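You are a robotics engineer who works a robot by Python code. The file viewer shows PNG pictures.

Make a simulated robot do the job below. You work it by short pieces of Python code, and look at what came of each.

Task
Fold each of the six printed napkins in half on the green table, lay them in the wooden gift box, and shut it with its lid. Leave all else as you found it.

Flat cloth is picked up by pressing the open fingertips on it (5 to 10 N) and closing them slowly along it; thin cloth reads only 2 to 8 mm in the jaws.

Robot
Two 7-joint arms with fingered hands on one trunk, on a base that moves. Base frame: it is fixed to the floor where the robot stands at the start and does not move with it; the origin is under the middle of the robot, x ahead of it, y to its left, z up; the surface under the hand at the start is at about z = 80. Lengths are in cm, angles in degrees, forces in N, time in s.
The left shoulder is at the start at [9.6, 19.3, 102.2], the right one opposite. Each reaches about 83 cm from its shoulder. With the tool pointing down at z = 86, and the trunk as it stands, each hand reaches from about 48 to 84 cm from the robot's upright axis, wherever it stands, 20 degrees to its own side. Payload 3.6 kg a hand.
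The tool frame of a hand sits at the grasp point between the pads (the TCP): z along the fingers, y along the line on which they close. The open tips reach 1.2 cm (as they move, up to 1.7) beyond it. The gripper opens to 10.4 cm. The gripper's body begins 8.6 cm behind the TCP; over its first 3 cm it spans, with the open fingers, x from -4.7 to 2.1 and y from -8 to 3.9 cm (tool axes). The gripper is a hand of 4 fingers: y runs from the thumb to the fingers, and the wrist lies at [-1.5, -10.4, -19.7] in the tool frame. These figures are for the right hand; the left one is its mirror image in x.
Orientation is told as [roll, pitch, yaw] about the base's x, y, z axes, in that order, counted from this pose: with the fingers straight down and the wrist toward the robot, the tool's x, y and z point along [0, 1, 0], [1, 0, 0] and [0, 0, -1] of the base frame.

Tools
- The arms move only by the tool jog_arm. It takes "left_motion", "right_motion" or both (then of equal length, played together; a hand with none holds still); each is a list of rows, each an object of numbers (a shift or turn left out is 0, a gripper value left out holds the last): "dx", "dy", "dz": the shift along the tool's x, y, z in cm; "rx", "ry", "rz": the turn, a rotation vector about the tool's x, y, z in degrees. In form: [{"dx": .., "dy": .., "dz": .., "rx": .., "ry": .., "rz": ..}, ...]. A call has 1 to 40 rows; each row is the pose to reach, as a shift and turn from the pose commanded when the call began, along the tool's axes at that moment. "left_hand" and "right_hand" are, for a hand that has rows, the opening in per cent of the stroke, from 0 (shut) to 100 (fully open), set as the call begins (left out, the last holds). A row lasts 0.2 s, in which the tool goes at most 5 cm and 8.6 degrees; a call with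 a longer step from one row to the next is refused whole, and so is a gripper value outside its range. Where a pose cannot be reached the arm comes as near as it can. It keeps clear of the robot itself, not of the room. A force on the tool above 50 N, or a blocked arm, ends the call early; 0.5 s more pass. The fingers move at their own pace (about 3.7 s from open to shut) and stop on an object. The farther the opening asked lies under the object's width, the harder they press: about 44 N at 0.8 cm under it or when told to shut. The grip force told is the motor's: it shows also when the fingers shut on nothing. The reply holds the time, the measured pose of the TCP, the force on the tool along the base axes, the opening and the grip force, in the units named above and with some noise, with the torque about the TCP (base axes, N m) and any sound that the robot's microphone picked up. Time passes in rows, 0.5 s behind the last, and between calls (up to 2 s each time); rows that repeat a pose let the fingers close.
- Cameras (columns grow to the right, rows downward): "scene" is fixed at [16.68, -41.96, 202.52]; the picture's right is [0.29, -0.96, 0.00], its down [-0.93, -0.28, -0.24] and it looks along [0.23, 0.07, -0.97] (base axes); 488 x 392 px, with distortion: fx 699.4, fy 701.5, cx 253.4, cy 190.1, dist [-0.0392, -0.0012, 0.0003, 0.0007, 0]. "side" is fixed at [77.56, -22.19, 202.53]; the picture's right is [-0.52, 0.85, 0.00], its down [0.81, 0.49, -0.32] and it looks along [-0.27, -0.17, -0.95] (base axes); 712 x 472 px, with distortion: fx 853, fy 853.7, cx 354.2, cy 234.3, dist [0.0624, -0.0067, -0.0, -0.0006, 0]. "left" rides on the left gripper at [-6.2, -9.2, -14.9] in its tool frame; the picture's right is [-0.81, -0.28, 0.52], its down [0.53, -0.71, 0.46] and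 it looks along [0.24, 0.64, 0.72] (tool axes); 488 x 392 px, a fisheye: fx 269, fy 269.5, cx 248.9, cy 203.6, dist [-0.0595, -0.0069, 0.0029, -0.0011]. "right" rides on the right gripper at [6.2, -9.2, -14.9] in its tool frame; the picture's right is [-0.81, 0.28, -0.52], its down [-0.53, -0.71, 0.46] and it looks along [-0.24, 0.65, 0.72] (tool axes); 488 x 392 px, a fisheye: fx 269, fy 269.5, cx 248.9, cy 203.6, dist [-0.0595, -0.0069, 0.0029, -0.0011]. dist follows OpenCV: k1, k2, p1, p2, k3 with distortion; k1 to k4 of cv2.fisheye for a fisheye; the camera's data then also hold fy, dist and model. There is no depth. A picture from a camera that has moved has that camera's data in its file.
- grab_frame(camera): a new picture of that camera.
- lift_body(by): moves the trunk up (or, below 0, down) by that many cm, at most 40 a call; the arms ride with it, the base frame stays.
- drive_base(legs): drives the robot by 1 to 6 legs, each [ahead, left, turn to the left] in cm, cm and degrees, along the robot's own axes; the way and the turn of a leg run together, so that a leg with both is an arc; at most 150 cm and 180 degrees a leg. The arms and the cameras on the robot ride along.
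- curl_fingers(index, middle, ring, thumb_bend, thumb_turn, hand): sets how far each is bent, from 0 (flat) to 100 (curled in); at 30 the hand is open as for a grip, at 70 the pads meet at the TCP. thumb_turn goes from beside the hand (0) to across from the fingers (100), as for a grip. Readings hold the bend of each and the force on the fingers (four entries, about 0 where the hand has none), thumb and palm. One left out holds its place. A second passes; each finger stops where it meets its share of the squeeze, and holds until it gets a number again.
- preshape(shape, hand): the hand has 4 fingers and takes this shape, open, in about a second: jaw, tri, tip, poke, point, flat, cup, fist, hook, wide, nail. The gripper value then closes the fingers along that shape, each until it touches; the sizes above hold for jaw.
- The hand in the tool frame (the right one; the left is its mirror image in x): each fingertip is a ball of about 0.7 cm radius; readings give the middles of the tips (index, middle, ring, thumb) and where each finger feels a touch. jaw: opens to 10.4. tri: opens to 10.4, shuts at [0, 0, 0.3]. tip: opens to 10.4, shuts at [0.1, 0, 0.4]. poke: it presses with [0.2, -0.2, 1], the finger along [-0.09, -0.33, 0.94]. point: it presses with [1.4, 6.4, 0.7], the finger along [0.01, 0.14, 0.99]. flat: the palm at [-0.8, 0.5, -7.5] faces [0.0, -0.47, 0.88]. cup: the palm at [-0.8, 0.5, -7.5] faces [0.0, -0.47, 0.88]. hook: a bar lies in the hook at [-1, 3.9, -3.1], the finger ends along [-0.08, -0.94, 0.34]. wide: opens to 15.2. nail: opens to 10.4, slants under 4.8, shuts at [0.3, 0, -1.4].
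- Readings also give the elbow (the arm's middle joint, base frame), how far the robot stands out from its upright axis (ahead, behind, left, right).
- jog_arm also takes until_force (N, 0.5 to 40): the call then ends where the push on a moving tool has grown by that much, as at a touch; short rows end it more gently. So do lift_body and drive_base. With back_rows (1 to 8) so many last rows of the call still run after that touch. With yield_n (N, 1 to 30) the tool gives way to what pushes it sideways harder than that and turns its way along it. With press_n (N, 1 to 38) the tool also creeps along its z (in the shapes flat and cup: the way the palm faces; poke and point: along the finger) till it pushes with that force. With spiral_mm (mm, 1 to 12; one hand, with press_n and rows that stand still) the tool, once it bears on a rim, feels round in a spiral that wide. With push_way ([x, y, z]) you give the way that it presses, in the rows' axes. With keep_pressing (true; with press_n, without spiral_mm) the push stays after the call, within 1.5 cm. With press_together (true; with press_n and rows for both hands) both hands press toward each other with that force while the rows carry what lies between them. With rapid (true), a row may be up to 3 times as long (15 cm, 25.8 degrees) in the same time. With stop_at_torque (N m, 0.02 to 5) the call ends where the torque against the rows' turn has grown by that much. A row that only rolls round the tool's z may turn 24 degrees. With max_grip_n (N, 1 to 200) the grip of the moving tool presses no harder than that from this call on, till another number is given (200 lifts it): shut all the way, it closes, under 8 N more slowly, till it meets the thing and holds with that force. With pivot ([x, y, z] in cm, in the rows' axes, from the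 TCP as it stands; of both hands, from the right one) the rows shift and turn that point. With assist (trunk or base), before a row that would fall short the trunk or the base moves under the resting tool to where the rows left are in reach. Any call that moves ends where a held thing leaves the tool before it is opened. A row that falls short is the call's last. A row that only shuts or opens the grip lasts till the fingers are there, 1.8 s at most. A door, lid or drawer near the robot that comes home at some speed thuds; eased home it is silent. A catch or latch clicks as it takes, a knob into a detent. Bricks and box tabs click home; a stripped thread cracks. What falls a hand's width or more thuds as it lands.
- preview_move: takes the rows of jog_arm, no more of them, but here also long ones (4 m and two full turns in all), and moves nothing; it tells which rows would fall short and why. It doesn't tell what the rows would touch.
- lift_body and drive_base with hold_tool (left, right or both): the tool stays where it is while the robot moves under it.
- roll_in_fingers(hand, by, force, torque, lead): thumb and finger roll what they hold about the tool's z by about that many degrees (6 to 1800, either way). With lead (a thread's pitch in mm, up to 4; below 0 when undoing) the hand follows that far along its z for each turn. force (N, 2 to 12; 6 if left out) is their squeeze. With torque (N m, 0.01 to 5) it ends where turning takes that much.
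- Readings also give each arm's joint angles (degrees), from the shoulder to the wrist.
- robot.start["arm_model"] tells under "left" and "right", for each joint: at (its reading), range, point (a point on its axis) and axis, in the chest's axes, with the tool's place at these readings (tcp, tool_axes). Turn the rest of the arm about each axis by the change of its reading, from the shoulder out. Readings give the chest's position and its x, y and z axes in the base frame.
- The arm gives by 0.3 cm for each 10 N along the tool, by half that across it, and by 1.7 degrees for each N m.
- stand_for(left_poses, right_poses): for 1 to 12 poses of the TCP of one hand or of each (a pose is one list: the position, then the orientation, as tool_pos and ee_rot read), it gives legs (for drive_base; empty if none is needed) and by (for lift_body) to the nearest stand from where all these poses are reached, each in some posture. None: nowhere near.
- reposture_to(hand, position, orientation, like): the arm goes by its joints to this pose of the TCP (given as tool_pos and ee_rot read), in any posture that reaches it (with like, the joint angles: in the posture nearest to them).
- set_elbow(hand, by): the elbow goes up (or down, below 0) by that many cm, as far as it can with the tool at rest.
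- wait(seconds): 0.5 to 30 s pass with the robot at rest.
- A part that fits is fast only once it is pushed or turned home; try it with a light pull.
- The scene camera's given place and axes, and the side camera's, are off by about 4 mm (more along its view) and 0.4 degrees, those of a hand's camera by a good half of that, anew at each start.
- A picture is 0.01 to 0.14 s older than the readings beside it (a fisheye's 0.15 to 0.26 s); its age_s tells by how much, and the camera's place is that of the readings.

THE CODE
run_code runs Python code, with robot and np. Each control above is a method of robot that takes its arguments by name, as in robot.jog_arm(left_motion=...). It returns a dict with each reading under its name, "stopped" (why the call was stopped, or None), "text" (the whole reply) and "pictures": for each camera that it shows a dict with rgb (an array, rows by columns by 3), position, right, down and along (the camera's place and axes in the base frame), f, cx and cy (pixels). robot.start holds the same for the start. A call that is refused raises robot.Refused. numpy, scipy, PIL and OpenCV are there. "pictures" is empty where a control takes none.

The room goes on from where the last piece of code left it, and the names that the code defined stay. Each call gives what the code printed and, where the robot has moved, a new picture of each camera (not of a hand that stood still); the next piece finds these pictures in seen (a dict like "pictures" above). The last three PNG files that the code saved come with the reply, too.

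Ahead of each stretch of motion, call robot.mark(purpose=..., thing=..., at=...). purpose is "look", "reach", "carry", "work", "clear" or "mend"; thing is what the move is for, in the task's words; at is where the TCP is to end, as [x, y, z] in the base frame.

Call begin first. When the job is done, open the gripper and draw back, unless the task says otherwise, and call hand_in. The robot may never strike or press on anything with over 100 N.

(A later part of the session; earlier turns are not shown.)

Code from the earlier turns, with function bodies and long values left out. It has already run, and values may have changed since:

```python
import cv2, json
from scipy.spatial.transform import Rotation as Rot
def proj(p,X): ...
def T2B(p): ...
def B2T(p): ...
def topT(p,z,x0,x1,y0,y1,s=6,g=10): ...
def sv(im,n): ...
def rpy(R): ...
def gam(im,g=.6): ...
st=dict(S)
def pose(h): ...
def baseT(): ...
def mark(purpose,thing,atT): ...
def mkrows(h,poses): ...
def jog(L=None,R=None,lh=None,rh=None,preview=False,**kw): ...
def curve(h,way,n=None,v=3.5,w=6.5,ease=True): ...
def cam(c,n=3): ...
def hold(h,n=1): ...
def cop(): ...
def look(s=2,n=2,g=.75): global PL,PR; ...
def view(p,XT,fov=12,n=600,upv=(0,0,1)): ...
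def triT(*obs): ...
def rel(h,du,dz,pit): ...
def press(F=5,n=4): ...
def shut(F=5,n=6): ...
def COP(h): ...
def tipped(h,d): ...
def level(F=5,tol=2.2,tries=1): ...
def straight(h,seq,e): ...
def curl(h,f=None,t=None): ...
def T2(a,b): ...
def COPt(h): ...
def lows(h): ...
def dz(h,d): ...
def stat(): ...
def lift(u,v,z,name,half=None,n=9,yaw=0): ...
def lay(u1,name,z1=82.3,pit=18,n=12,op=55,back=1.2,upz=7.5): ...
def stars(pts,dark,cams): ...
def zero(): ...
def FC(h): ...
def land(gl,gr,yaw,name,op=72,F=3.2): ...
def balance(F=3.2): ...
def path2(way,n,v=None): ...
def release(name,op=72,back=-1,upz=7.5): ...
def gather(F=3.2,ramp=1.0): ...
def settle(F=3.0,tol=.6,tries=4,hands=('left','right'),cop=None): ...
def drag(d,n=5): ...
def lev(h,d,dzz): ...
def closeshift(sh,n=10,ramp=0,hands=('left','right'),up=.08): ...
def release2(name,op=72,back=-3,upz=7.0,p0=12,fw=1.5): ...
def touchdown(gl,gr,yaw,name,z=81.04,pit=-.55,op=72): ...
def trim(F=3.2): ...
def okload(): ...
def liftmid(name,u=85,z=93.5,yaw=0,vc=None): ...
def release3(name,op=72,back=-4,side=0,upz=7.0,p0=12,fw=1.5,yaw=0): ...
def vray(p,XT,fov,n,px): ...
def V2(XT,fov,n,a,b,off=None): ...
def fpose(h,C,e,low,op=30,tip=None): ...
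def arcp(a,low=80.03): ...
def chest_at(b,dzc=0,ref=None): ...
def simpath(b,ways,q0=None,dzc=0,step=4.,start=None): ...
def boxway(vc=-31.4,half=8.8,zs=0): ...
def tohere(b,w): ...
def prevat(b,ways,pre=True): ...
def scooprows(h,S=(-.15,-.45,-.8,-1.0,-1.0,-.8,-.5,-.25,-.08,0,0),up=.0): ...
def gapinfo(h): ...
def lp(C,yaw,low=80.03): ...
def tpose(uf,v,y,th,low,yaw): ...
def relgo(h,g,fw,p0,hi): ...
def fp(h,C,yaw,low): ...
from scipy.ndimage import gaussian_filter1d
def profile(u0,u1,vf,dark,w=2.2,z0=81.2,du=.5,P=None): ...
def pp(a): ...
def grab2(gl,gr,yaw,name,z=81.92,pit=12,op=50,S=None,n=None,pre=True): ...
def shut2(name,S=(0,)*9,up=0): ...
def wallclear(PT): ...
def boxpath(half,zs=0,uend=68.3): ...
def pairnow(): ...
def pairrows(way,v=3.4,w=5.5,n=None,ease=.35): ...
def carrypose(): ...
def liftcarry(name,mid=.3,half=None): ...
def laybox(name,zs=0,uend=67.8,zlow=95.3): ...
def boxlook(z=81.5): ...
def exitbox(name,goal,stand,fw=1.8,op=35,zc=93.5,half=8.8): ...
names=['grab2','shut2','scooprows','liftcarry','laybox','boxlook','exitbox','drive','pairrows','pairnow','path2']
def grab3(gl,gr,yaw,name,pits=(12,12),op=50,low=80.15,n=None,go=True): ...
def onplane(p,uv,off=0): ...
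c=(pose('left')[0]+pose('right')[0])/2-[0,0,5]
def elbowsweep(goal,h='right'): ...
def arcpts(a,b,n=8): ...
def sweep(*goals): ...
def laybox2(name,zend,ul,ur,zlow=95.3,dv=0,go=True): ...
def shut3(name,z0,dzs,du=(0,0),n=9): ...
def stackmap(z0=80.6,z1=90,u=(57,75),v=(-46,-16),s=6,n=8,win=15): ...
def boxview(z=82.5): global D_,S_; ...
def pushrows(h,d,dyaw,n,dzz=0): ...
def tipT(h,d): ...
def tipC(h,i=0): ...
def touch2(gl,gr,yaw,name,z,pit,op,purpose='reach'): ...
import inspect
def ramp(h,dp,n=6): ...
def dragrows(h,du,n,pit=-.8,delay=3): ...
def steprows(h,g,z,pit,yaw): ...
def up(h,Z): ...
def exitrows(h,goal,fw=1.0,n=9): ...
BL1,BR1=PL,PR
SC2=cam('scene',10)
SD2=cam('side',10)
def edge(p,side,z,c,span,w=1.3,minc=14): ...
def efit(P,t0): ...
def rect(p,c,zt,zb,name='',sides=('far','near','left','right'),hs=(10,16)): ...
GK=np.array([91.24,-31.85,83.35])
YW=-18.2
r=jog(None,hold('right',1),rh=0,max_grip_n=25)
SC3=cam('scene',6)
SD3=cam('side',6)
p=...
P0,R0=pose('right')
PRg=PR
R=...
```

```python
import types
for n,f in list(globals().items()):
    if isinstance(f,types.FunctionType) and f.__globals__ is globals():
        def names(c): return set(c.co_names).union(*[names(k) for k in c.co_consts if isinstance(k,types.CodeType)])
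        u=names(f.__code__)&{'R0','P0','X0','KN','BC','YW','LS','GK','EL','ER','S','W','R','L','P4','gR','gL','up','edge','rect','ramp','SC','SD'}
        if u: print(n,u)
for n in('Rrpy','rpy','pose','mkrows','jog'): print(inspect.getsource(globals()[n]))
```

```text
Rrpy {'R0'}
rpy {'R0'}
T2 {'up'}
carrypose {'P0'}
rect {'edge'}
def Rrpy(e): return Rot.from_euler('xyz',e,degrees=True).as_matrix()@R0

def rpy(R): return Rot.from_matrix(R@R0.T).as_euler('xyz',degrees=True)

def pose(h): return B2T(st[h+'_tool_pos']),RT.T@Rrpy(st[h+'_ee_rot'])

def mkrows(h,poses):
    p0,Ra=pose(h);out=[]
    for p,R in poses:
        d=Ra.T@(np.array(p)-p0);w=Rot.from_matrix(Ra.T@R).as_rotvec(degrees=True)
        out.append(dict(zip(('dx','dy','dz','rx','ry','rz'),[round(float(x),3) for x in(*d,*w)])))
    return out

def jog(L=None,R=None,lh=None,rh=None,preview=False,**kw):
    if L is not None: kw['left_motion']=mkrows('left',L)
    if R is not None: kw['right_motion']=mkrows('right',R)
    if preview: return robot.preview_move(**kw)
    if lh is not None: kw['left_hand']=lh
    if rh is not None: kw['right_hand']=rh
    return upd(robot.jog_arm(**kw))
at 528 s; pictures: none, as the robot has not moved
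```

```python
R0=np.array([[0,1,0],[1,0,0],[0,0,-1.]])
Pg,Qg=pose('right');print(Pg,rpy(Qg));assert np.abs(rpy(Qg)-[-.2,0,-18.2]).max()<.3
RR=[(Pg+[du,dv,z],Qg) for du,dv,z in[(0,0,.5),(0,.05,1.6),(0,.15,3.4),(0,.3,5.6),(-.2,.45,7.8),(-.6,.6,9.6),(-1.3,.7,10.7),(-2,.75,11.2)]]
print(mkrows('right',RR)[-1])
r=jog(None,RR);print(r['stopped']);stat();print(gapinfo('right'),st['right_ft_torque'],st['right_touch'])
look(n=5);SC3=cam('scene',6);SD3=cam('side',6)
p,Q=pose('right');c=(p[0]-.03,p[1]-.2);zt=81.2+p[2]-Pg[2];print(c,zt)
for n,p in(('SC',SC3),('SD',SD3),('PR',PR),('PL',PL)): rect(p,c,zt,zt-.4,n)
sv(gam(view(PL,[c[0],c[1],zt],40,900),.7),'c.png')
```

```text
[ 91.31 -31.84  83.28] [ -0.2   0.  -18.2]
{'dx': 0.049, 'dy': -2.134, 'dz': -11.2, 'rx': 0.0, 'ry': 0.0, 'rz': 0.0}
None
   left [80.08  4.65 96.93] [ -0.2  -8.2 -18.3] F [0.4 0.1 0.1] cop -2.3 lows [96.15 96.21 96.6  95.54] ff [0.0, 0.0, 0.0, 0.1, 0.1, 0.0]
   right [ 89.3  -31.13  94.57] [ -0.2   0.1 -18.2] F [ 0.   0.4 -3.1] cop 1.9 lows [93.49 93.41 93.87 93.66] ff [13.5, 8.3, 0.1, 0.1, 21.1, 0.0]
([3.06, 3.29], -1.74, 1.51, 24.8) [-0.06, 0.0, -0.04] [[0.3, 1.06, 0.25], [-1.0, 0.88, 0.48], None, [-0.13, -1.28, -0.05]]
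(np.float64(89.26578959659898), np.float64(-31.32667120525301)) 92.48999999999998
SC: farT 98.50 yaw -2.74 n14 sd0.01| nearB 79.47 yaw -3.55 n14 sd0.03| leftT -15.22 yaw -2.25 n27 sd0.01| 
SD: farT 99.23 yaw -1.79 n52 sd0.01| nearT 79.30 yaw -1.50 n37 sd0.02| leftB -15.38 yaw -0.87 n33 sd0.02| rightT -47.09 yaw 0.20 n31 sd0.02| 
PR: farT 98.76 yaw -3.47 n36 sd0.01| nearT 79.60 yaw 0.71 n7 sd0.02| leftT -15.14 yaw -3.11 n23 sd0.01| rightT -46.57 yaw 4.22 n10 sd0.06| 
PL: farT 97.96 yaw -4.06 n8 sd0.02| nearB 79.73 yaw -3.12 n32 sd0.05| leftB -15.80 yaw 1.92 n32 sd0.04|
at 530 s; pictures: scene, right, side, a.png, c.png
```

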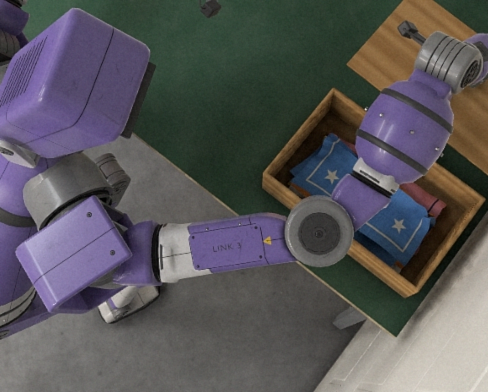

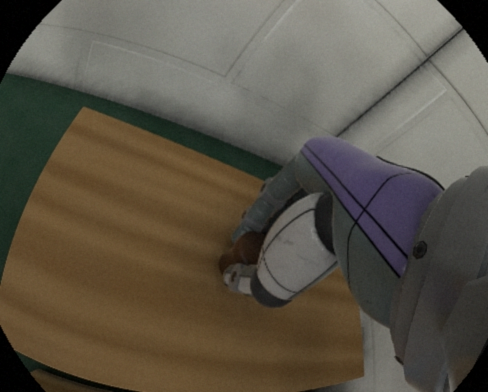

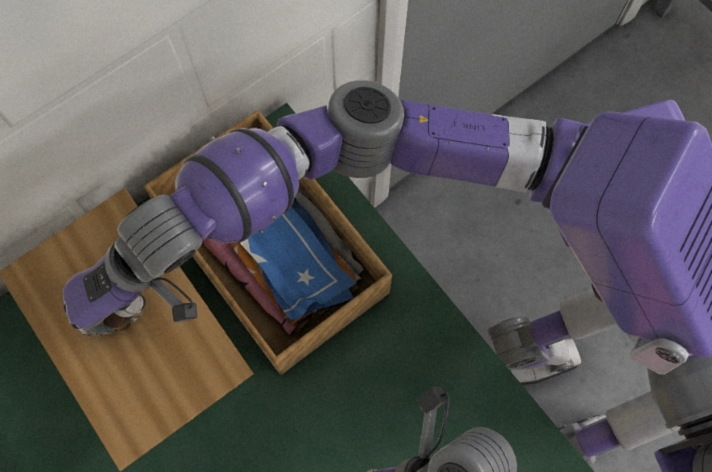

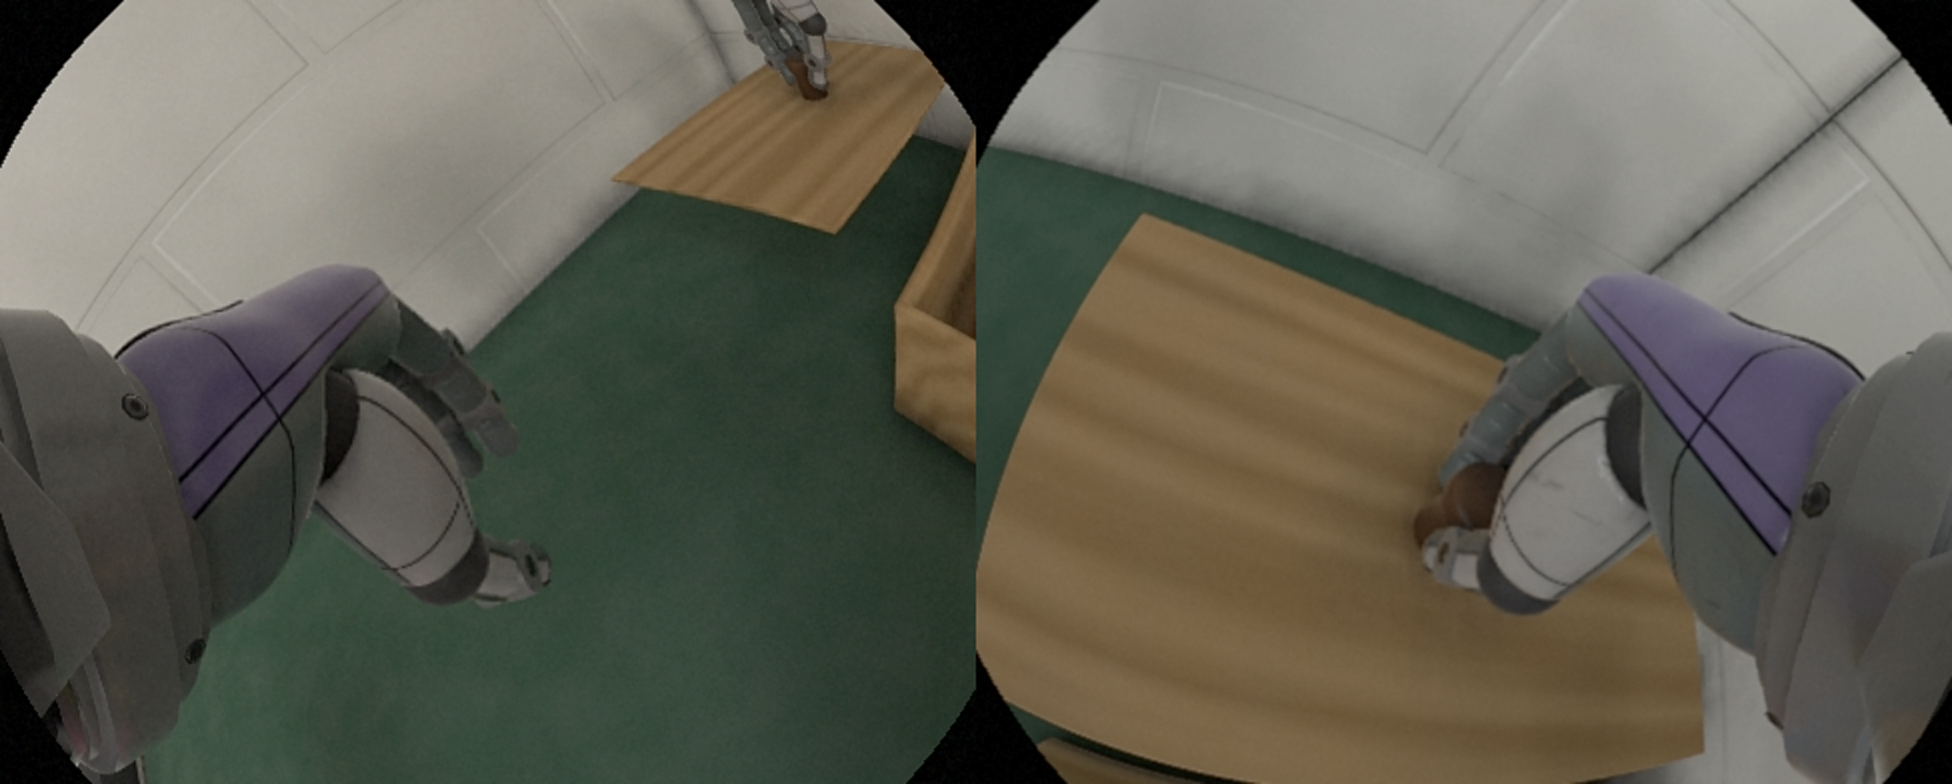

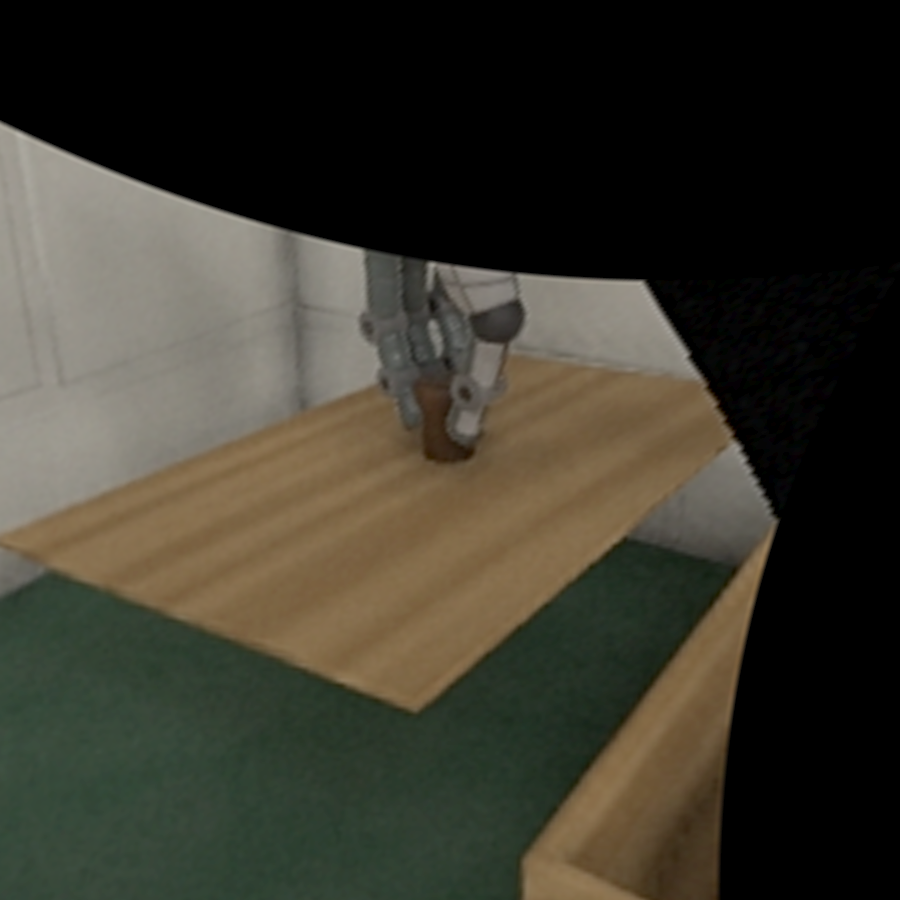

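```python
from scipy.optimize import least_squares
HS=(10.02,16.0)
def lidR(x): return Rot.from_euler('xyz',x[3:6],degrees=True).as_matrix()
def lidobs(p,x,th=.35,w=1.2,minc=14,skip=()):
    Rm=lidR(x);C=Rm.T@(B2T(p['position'])-x[:3]);s=np.arange(-w,w,.04);O=[];H,Wd=p['rgb'].shape[:2]
    for side,ax,sg in(('far',0,1),('near',0,-1),('left',1,1),('right',1,-1)):
        if side in skip: continue
        z=-th if sg*C[ax]>HS[ax] else 0;pts=[]
        for t in np.arange(-HS[1-ax]+1.2,HS[1-ax]-1.1,.5):
            X=np.zeros((len(s),3));X[:,ax]=sg*(HS[ax]+s);X[:,1-ax]=t;X[:,2]=z
            uv=proj(p,T2B(X@Rm.T+x[:3])).astype(np.float32)
            if uv.min()<2 or uv[:,0].max()>Wd-3 or uv[:,1].max()>H-3: continue
            im=cv2.remap(p['rgb'],uv[None,:,0],uv[None,:,1],cv2.INTER_CUBIC)[0].astype(float)
            g=im[:,0]-im[:,1];i=gaussian_filter1d(g,3,order=1).argmin()
            if i<12 or i>len(s)-13: continue
            a,b=im[i-12:i-8].mean(0),im[i+9:i+13].mean(0)
            if (a[0]-a[1])-(b[0]-b[1])<minc or a[0]-a[2]<20 or b[2]>b[1]+8 or b.sum()<25: continue
            d=a-b;f=(im[i-9:i+10]-b)@d/(d@d);pts.append((t,s[i-9]-.02+np.clip(f,-.2,1.2).sum()*.04))
        pts=np.array(pts);f=efit(pts,0)
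        if f and f[2]>=8:
            for t in(f[3],(f[3]+f[4])/2,f[4]):
                X=np.zeros(3);X[ax]=sg*(HS[ax]+f[0]+np.radians(f[1])*t);X[1-ax]=t;X[2]=z
                O.append((B2T(p['position']),Rm@X+x[:3],ax,sg,z,np.sqrt(f[2]/30),side))
    return O
def lidres(x,O):
    Rm=lidR(x);r=[]
    for C,X,ax,sg,z,wt,_ in O:
        a=np.zeros(3);a[ax]=sg*HS[ax];a[2]=z;e=np.zeros(3);e[1-ax]=1
        n=np.cross(Rm@e,X-C);n/=np.linalg.norm(n);r.append(wt*n@(Rm@a+x[:3]-X))
    return np.array(r)
def lidfit(cams,x,it=3,skip={},show=True):
    x=np.array(x,float)
    for _ in range(it):
        OO={n:lidobs(p,x,skip=skip.get(n,())) for n,p in cams.items()};O=sum(OO.values(),[])
        x=least_squares(lidres,x,args=(O,),loss='soft_l1',f_scale=.1).x
    if show:
        for n,o in OO.items(): print(' ',n,[(k[6],round(float(e),2)) for k,e in list(zip(o,lidres(x,o)))[1::3]])
    return x
xa=lidfit({'SC':SC2,'SD':SD2,'PR':PRg,'PL':BR1},[91.2,-32,81.2,0,0,0]);print('on table',xa)
xb=lidfit({'SC':SC3,'SD':SD3,'PR':PR,'PL':PL},[89.1,-31.2,92.5,0,4,-1.5]);print('in hand',xb)
xb2=lidfit({'PR':PR,'PL':PL},xb);print('hand cams',xb2)
```

```text
SC [('left', -0.12)]
  SD [('far', -0.02), ('near', 0.01), ('left', 0.0), ('right', -0.04)]
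  PR [('far', 0.1), ('near', -0.0), ('left', 0.04)]
  PL [('far', -0.04), ('left', 0.05), ('right', 0.06)]
on table [ 91.31 -31.97  81.1   -0.32   0.02   0.04]
  SC [('far', -0.25), ('near', -0.19), ('left', -0.03)]
  SD [('far', 0.05), ('near', 0.03), ('left', -0.02), ('right', 0.02)]
  PR [('far', 0.04), ('near', -0.0), ('left', 0.02), ('right', 0.03)]
  PL [('near', 0.03), ('left', 0.01)]
in hand [ 89.3  -31.31  92.45   1.53   3.13  -1.5 ]
  PR [('far', 0.02), ('near', -0.0), ('left', 0.01), ('right', 0.02)]
  PL [('near', -0.01), ('left', -0.02)]
hand cams [ 89.31 -31.32  92.47   1.49   3.23  -1.71]
at 530 s; pictures: none, as the robot has not moved
```

```python
def handfor(x,tgt):
    p,Q=pose('right');D=lidR(tgt)@lidR(x).T
    return np.array(tgt[:3])+D@(p-x[:3]),D@Q
XT=np.array([66.67,-31.15,91.6,0,0,-.22]);xb[3:]=[1.5,3.15,-1.6]
ph,Qh=handfor(xb,XT);e=rpy(Qh);print(ph,e);p,Q=pose('right');e0=rpy(Q)
RR=curve('right',[[80,-31.05,95.1,*(e0+(e-e0)*.7)],[70,ph[1],94.8,*e],[*ph,*e]],v=2.8)
print(len(RR),[q.round(1).tolist() for q,_ in RR]);t=jog(None,RR,preview=True)['text'];print(t[:60])
o=simpath(baseT(),{'right':[np.r_[q,rpy(Qq)] for q,Qq in RR]+[np.r_[ph-[0,0,2],e]]})['right'];wc=wallclear(o['PT']);print('wall',wc,o['mg'])
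if t.startswith('every') and wc>2:
    mark('carry','lid',ph-[0,0,1.85])
    r=jog(None,RR);print(r['stopped']);stat();print(gapinfo('right'),B2T(np.array(st['right_elbow'])))
    look(n=6);SC3=cam('scene',8);SD3=cam('side',8)
    sv(gam(np.vstack([np.hstack([topT(q,91.4,52,81,-51,-11,20,5) for q in pp]) for pp in((SC3,SD3),(PL,PR))]),.8),'c.png')
```

```text
[ 66.55 -30.91  93.71] [ -0.74  -3.35 -16.76]
11 [[87.8, -31.1, 94.7], [86.1, -31.1, 94.8], [84.1, -31.1, 95.0], [81.8, -31.1, 95.1], [79.2, -31.0, 95.1], [76.5, -31.0, 95.1], [73.9, -30.9, 95.0], [71.5, -30.9, 94.9], [69.6, -30.9, 94.8], [68.0, -30.9, 94.3], [66.5, -30.9, 93.7]]
every row is in reach
right fingertips at the last pose, as 
wall 4.0 23.220984638744156
None
   left [80.07  4.65 96.93] [ -0.2  -8.2 -18.3] F [ 0.8  0.4 -0.3] cop -2.5 lows [96.15 96.21 96.6  95.54] ff [0.0, 0.0, 0.0, 0.0, 0.0, 0.0]
   right [ 66.51 -30.89  93.58] [ -0.5  -3.3 -16.6] F [ 0.1  0.  -3.2] cop -1.5 lows [92.64 92.6  92.94 92.63] ff [10.9, 9.7, 0.0, 0.0, 19.1, 0.1]
([2.82, 3.25], -1.58, 1.51, 25.1) [ 29.07 -37.79 103.6 ]
at 532 s; pictures: scene, right, side, a.png, c.png
```

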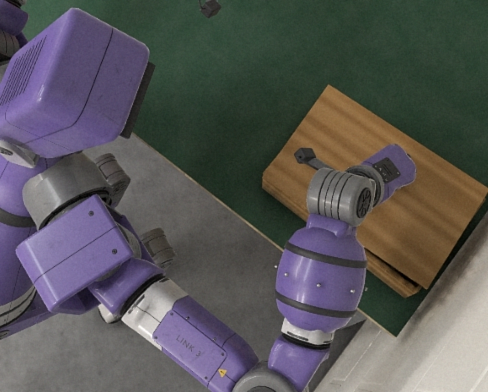

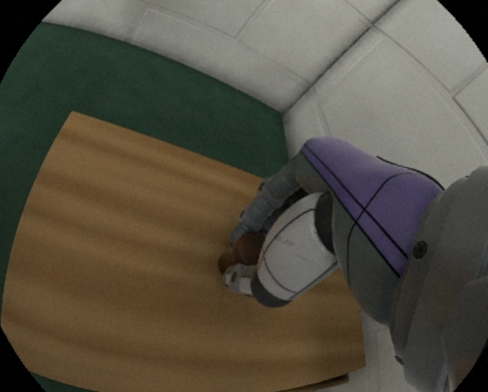

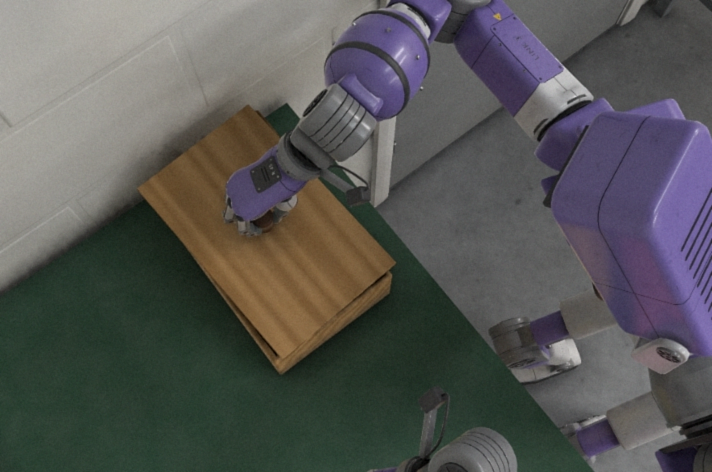

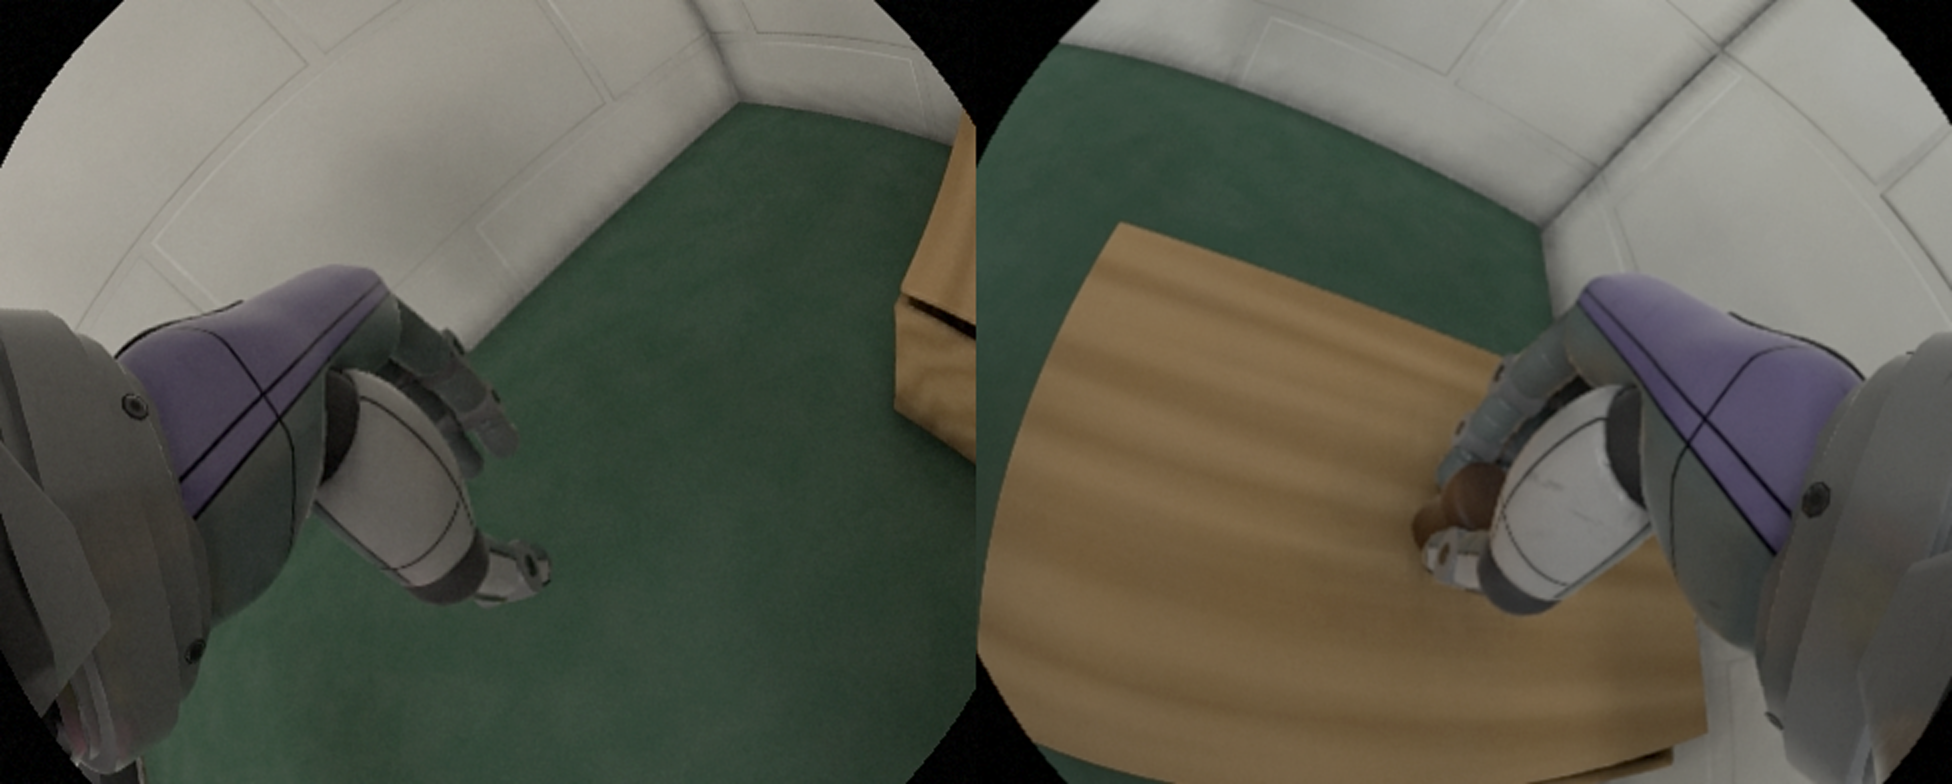

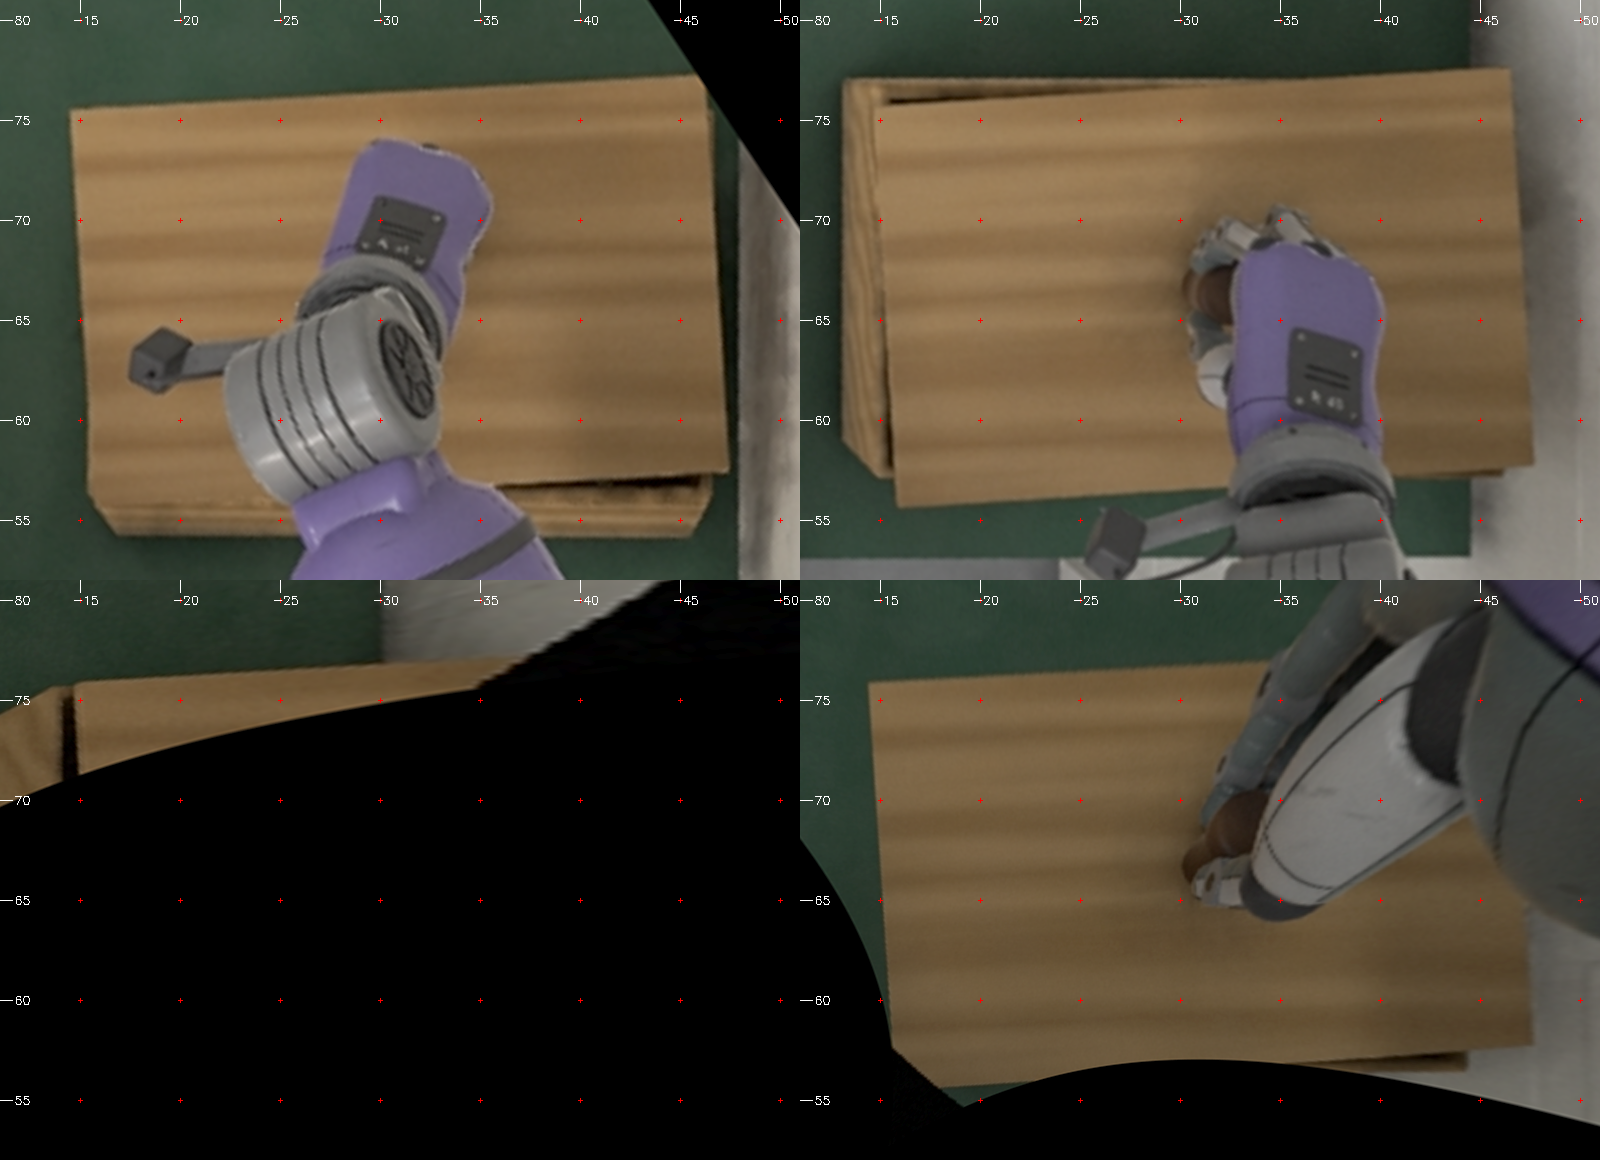

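```python
xb=lidfit({'SC':SC3,'SD':SD3,'PR':PR,'PL':PL},[66.7,-31.1,91.4,0,0,3.3],skip={'SC':('near',),'SD':('far','left'),'PL':('left','near','right'),'PR':('near',)});print(xb)
print(st['right_fingertips'],st['right_touch'],st['right_finger forces'],st['right_ft_torque'])
# does it creep?
import time
look(n=4);print(lidfit({'PR':PR,'SD':cam('side',4),'SC':cam('scene',4)},xb,skip={'SC':('near',),'SD':('far','left'),'PR':('near',)}))
```

```text
SC [('far', -0.28), ('left', 0.02), ('right', -0.15)]
  SD [('near', 0.03), ('right', 0.09)]
  PR [('far', 0.02), ('left', 0.02)]
  PL [('far', 0.17)]
[ 66.58 -31.05  91.44   0.33  -0.39   3.25]
[[0.77, 1.13, 0.3], [-1.16, 1.45, 0.37], [-2.71, 0.82, 0.01], [0.0, -1.58, 0.16]] [[0.64, 0.71, 0.09], [-0.99, 1.01, 0.37], None, [-0.07, -1.25, -0.02]] [10.9, 9.7, 0.0, 0.0, 19.1, 0.1] [0.01, 0.03, -0.04]
  PR [('far', 0.06), ('left', 0.0)]
  SD [('near', 0.06), ('right', 0.18)]
  SC [('far', -0.11), ('left', 0.02), ('right', -0.1)]
[ 66.4  -31.03  91.24   0.18  -2.43   3.24]
at 532 s; pictures: a.png
```

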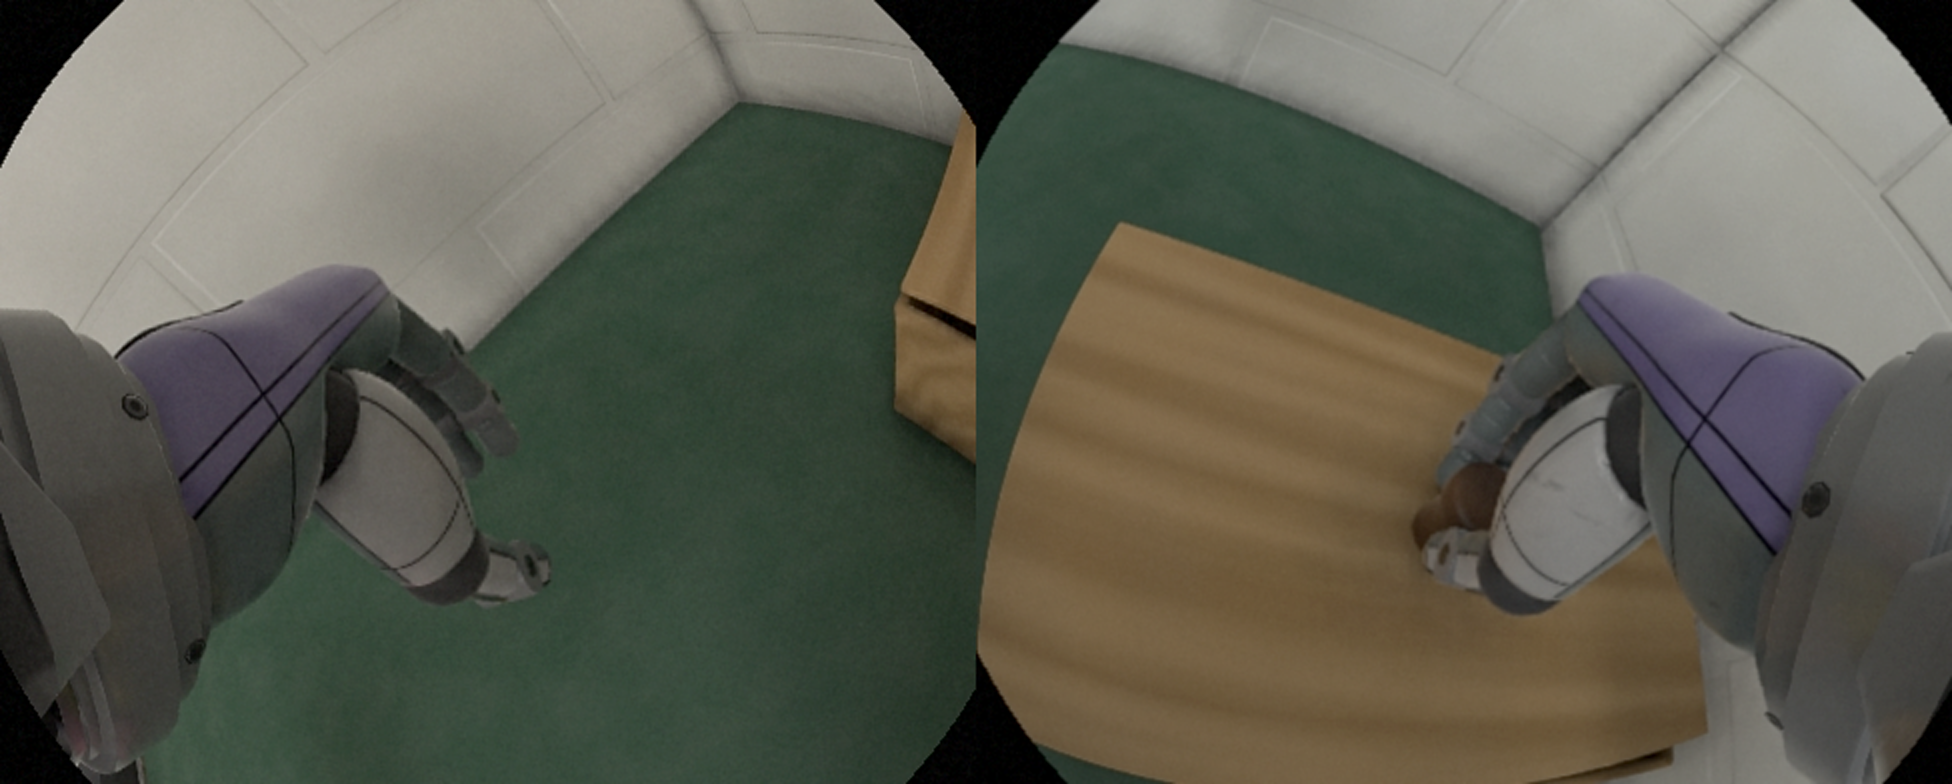

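```python
xb=np.array([66.6,-31.06,91.44,.3,-.3,3.25]);XT=np.array([66.67,-31.15,90.85,0,0,-.22])
def toward(ph,Qh,S):
    p,Q=pose('right');w=Rot.from_matrix(Qh@Q.T).as_rotvec()
    return [(p+(ph-p)*s,Rot.from_rotvec(w*s).as_matrix()@Q) for s in S]
ph,Qh=handfor(xb,XT);print(ph,rpy(Qh))
r=jog(None,toward(ph,Qh,(.15,.45,.8,1)));print(r['stopped']);stat();print(st['right_fingertips'],st['right_ft_torque'])
look(n=6);SC3=cam('scene',8);SD3=cam('side',8)
sv(gam(np.vstack([np.hstack([topT(q,90.8,52,81,-51,-11,20,5) for q in pp]) for pp in((SC3,SD3),(PL,PR))]),.8),'c.png')
xb=lidfit({'SC':SC3,'SD':SD3,'PR':PR,'PL':PL},XT,skip={'SC':('near',),'SD':('far','left'),'PL':('left','near','right')});print(xb)
```

```text
[ 66.6  -30.96  92.99] [ -0.88  -3.12 -20.05]
None
   left [80.08  4.65 96.93] [ -0.2  -8.2 -18.3] F [ 0.6  0.4 -0.1] cop -1.1 lows [96.15 96.21 96.6  95.54] ff [0.0, 0.0, 0.0, 0.0, 0.0, 0.0]
   right [ 66.67 -30.98  93.06] [ -0.9  -3.3 -20.3] F [ 0.   0.2 -3. ] cop 0.7 lows [92.11 92.12 92.44 92.11] ff [16.3, 13.9, 0.0, 0.0, 19.1, 0.0]
[[0.77, 1.13, 0.3], [-1.29, 1.46, 0.34], [-2.71, 0.82, 0.01], [0.0, -1.58, 0.16]] [-0.02, 0.0, -0.02]
  SC [('far', 0.11), ('left', -0.14), ('right', -0.04)]
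  SD [('near', -0.16), ('right', 0.04)]
  PR [('far', -0.14), ('left', 0.29)]
  PL [('far', 0.07)]
[ 66.29 -31.25  91.39   1.79  -1.93  -5.44]
at 533 s; pictures: scene, right, side, a.png, c.png
```

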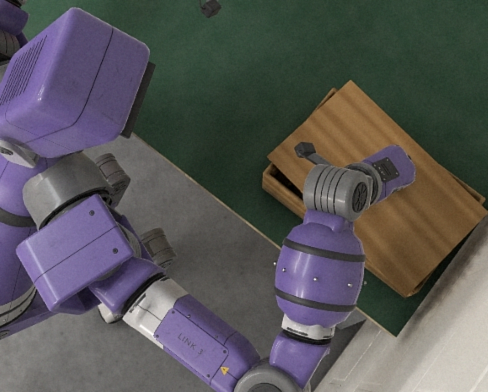

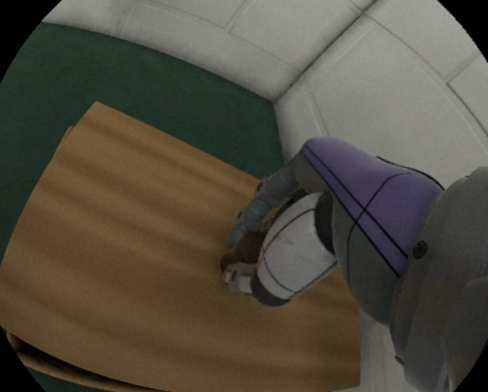

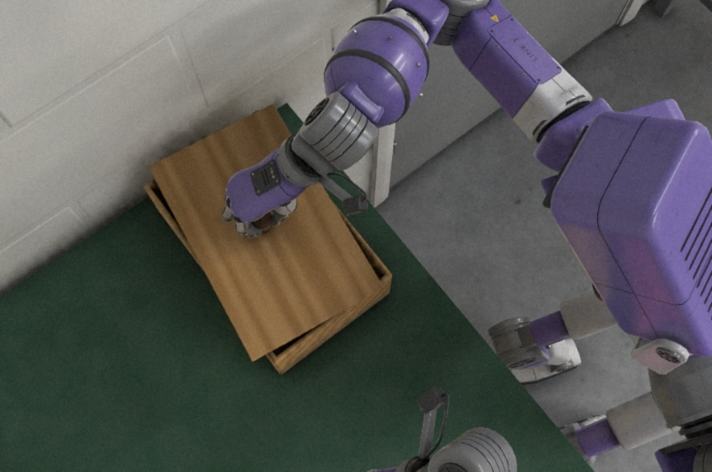

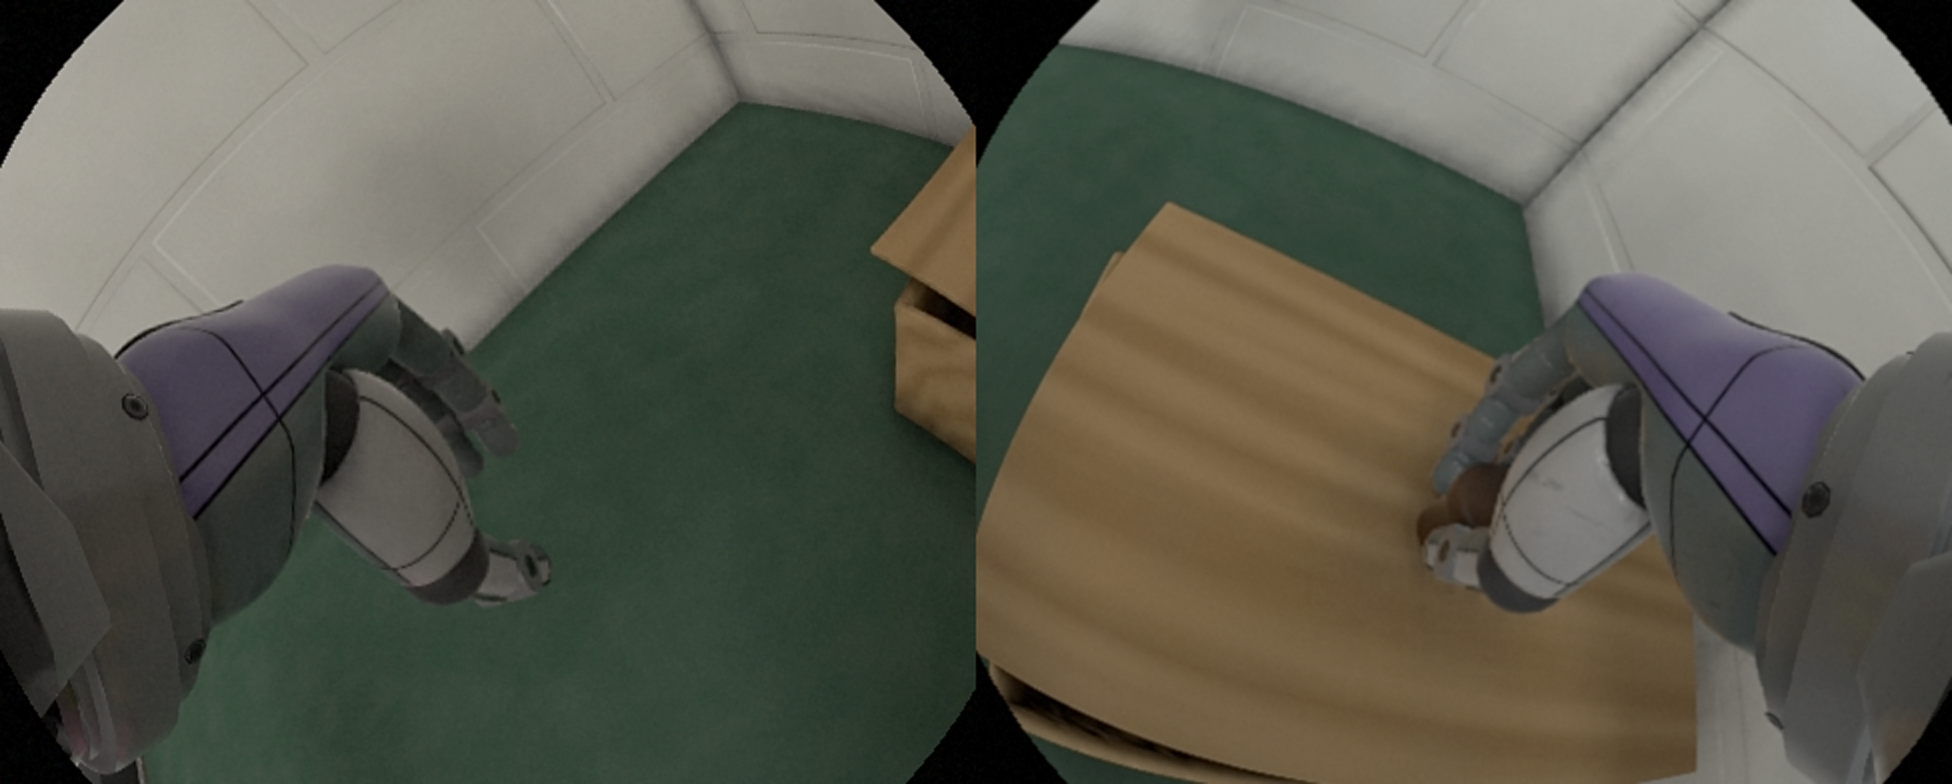

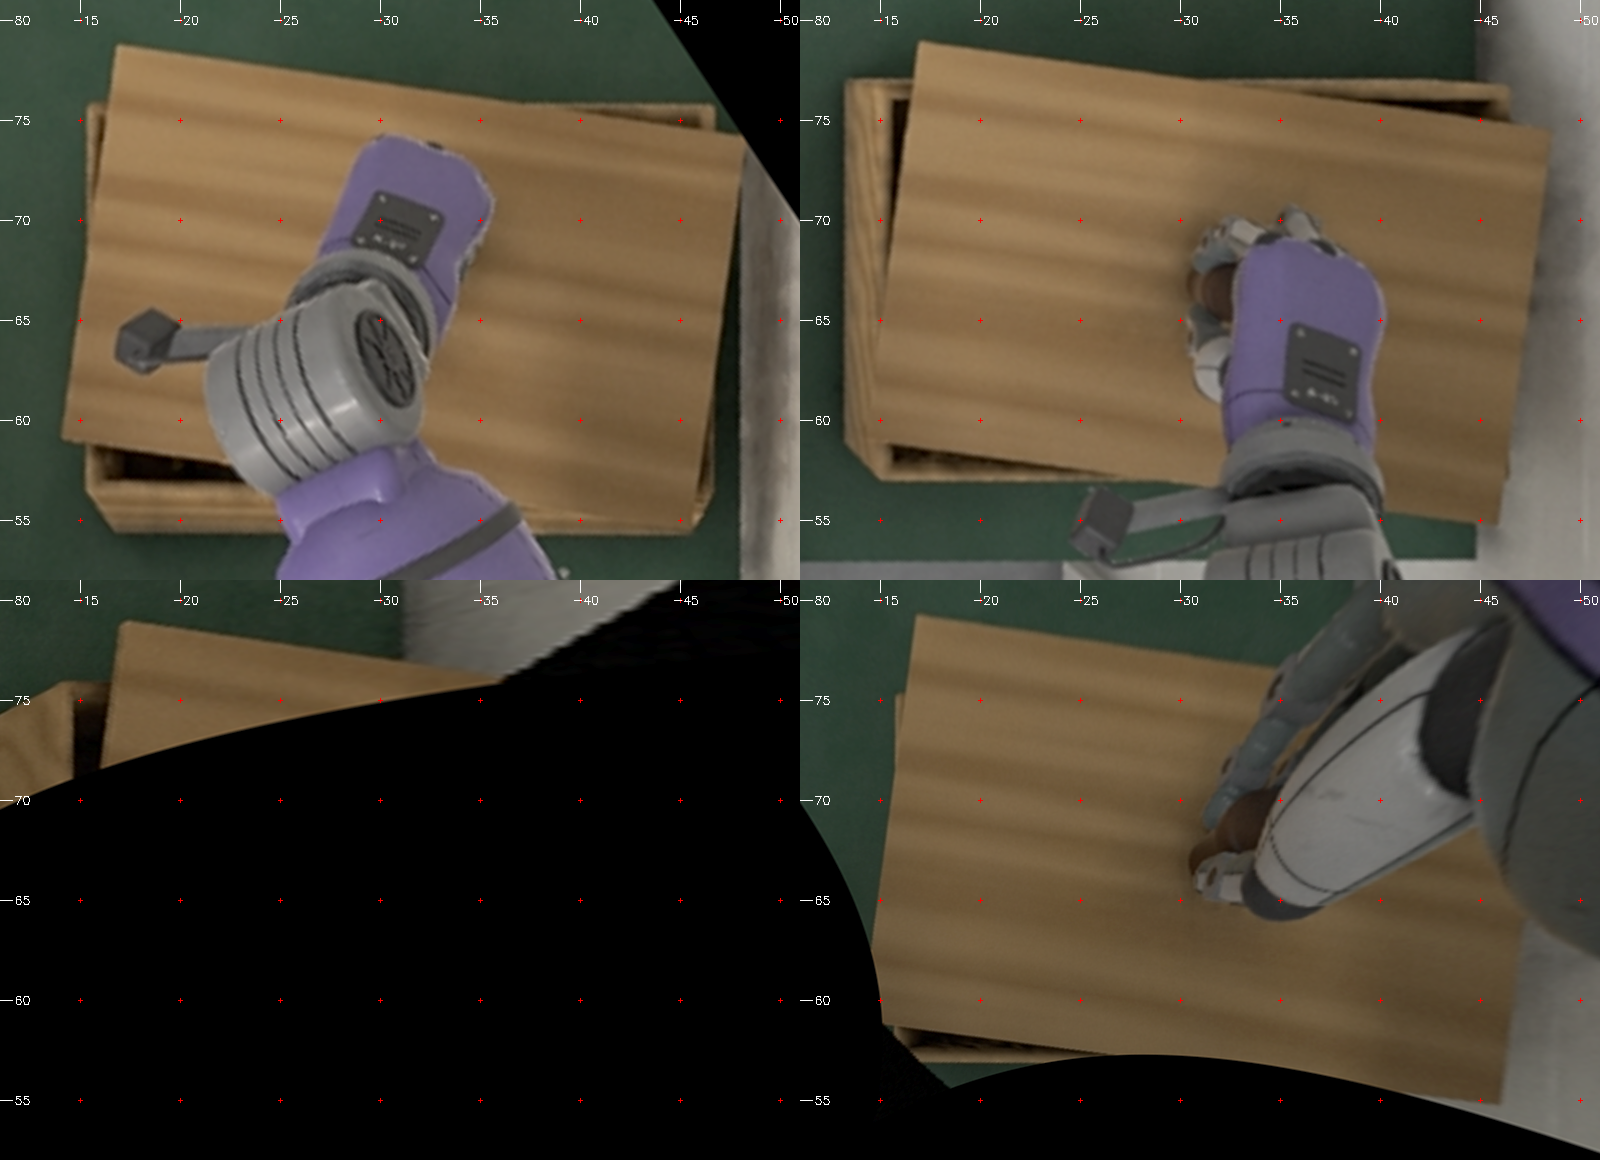

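```python
SK={'SC':('near',),'SD':('far','left'),'PL':('left','near','right')}
def lidnow(x0,n=3,show=False):
    global PL,PR
    C={'SC':cam('scene',n),'SD':cam('side',n),'PR':cam('right',n),'PL':cam('left',n)};best=None
    for y in np.arange(-14,14.1,2):
        x=np.array(x0,float);x[5]=y;O=lidobs(C['PR'],x,skip=('near','right'))+lidobs(C['SD'],x)+lidobs(C['SC'],x)
        sc=sum(o[5]**2*np.exp(-r_**2/.3) for o,r_ in zip(O,lidres(x,O))) if O else 0
        if best is None or sc>best[0]: best=(sc,x)
    return lidfit(C,best[1],skip=SK,show=show),C
for i in range(2):
    x,C=lidnow([66.7,-31.2,90.9,0,0,0],n=2,show=True);print(x)
g=robot.grab_frame(camera='right');print({k:v for k,v in g.items() if k in('clock','right_fingertips','right_finger forces','right_touch','right_gripper_force')}, list(g.keys())[:8])
sv(gam(np.hstack([topT(C[k],90.8,52,81,-51,-11,20,5) for k in('SC','SD')]),.8),'c.png')
```

```text
SC [('far', -0.21), ('left', 0.02), ('right', -0.15)]
  SD [('near', 0.09), ('right', 0.05)]
  PR [('far', 0.08), ('left', 0.02)]
  PL [('far', -0.0)]
[ 66.72 -31.29  90.95   0.22  -0.22  -7.77]
  SC [('far', -0.22), ('left', 0.03), ('right', -0.14)]
  SD [('near', 0.09), ('right', 0.05)]
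  PR [('far', 0.08), ('left', 0.01)]
  PL [('far', -0.0)]
[ 66.73 -31.28  90.95   0.24  -0.16  -7.72]
{} ['stopped', 'text', 'taken', 'pictures']
at 533 s; pictures: c.png
```

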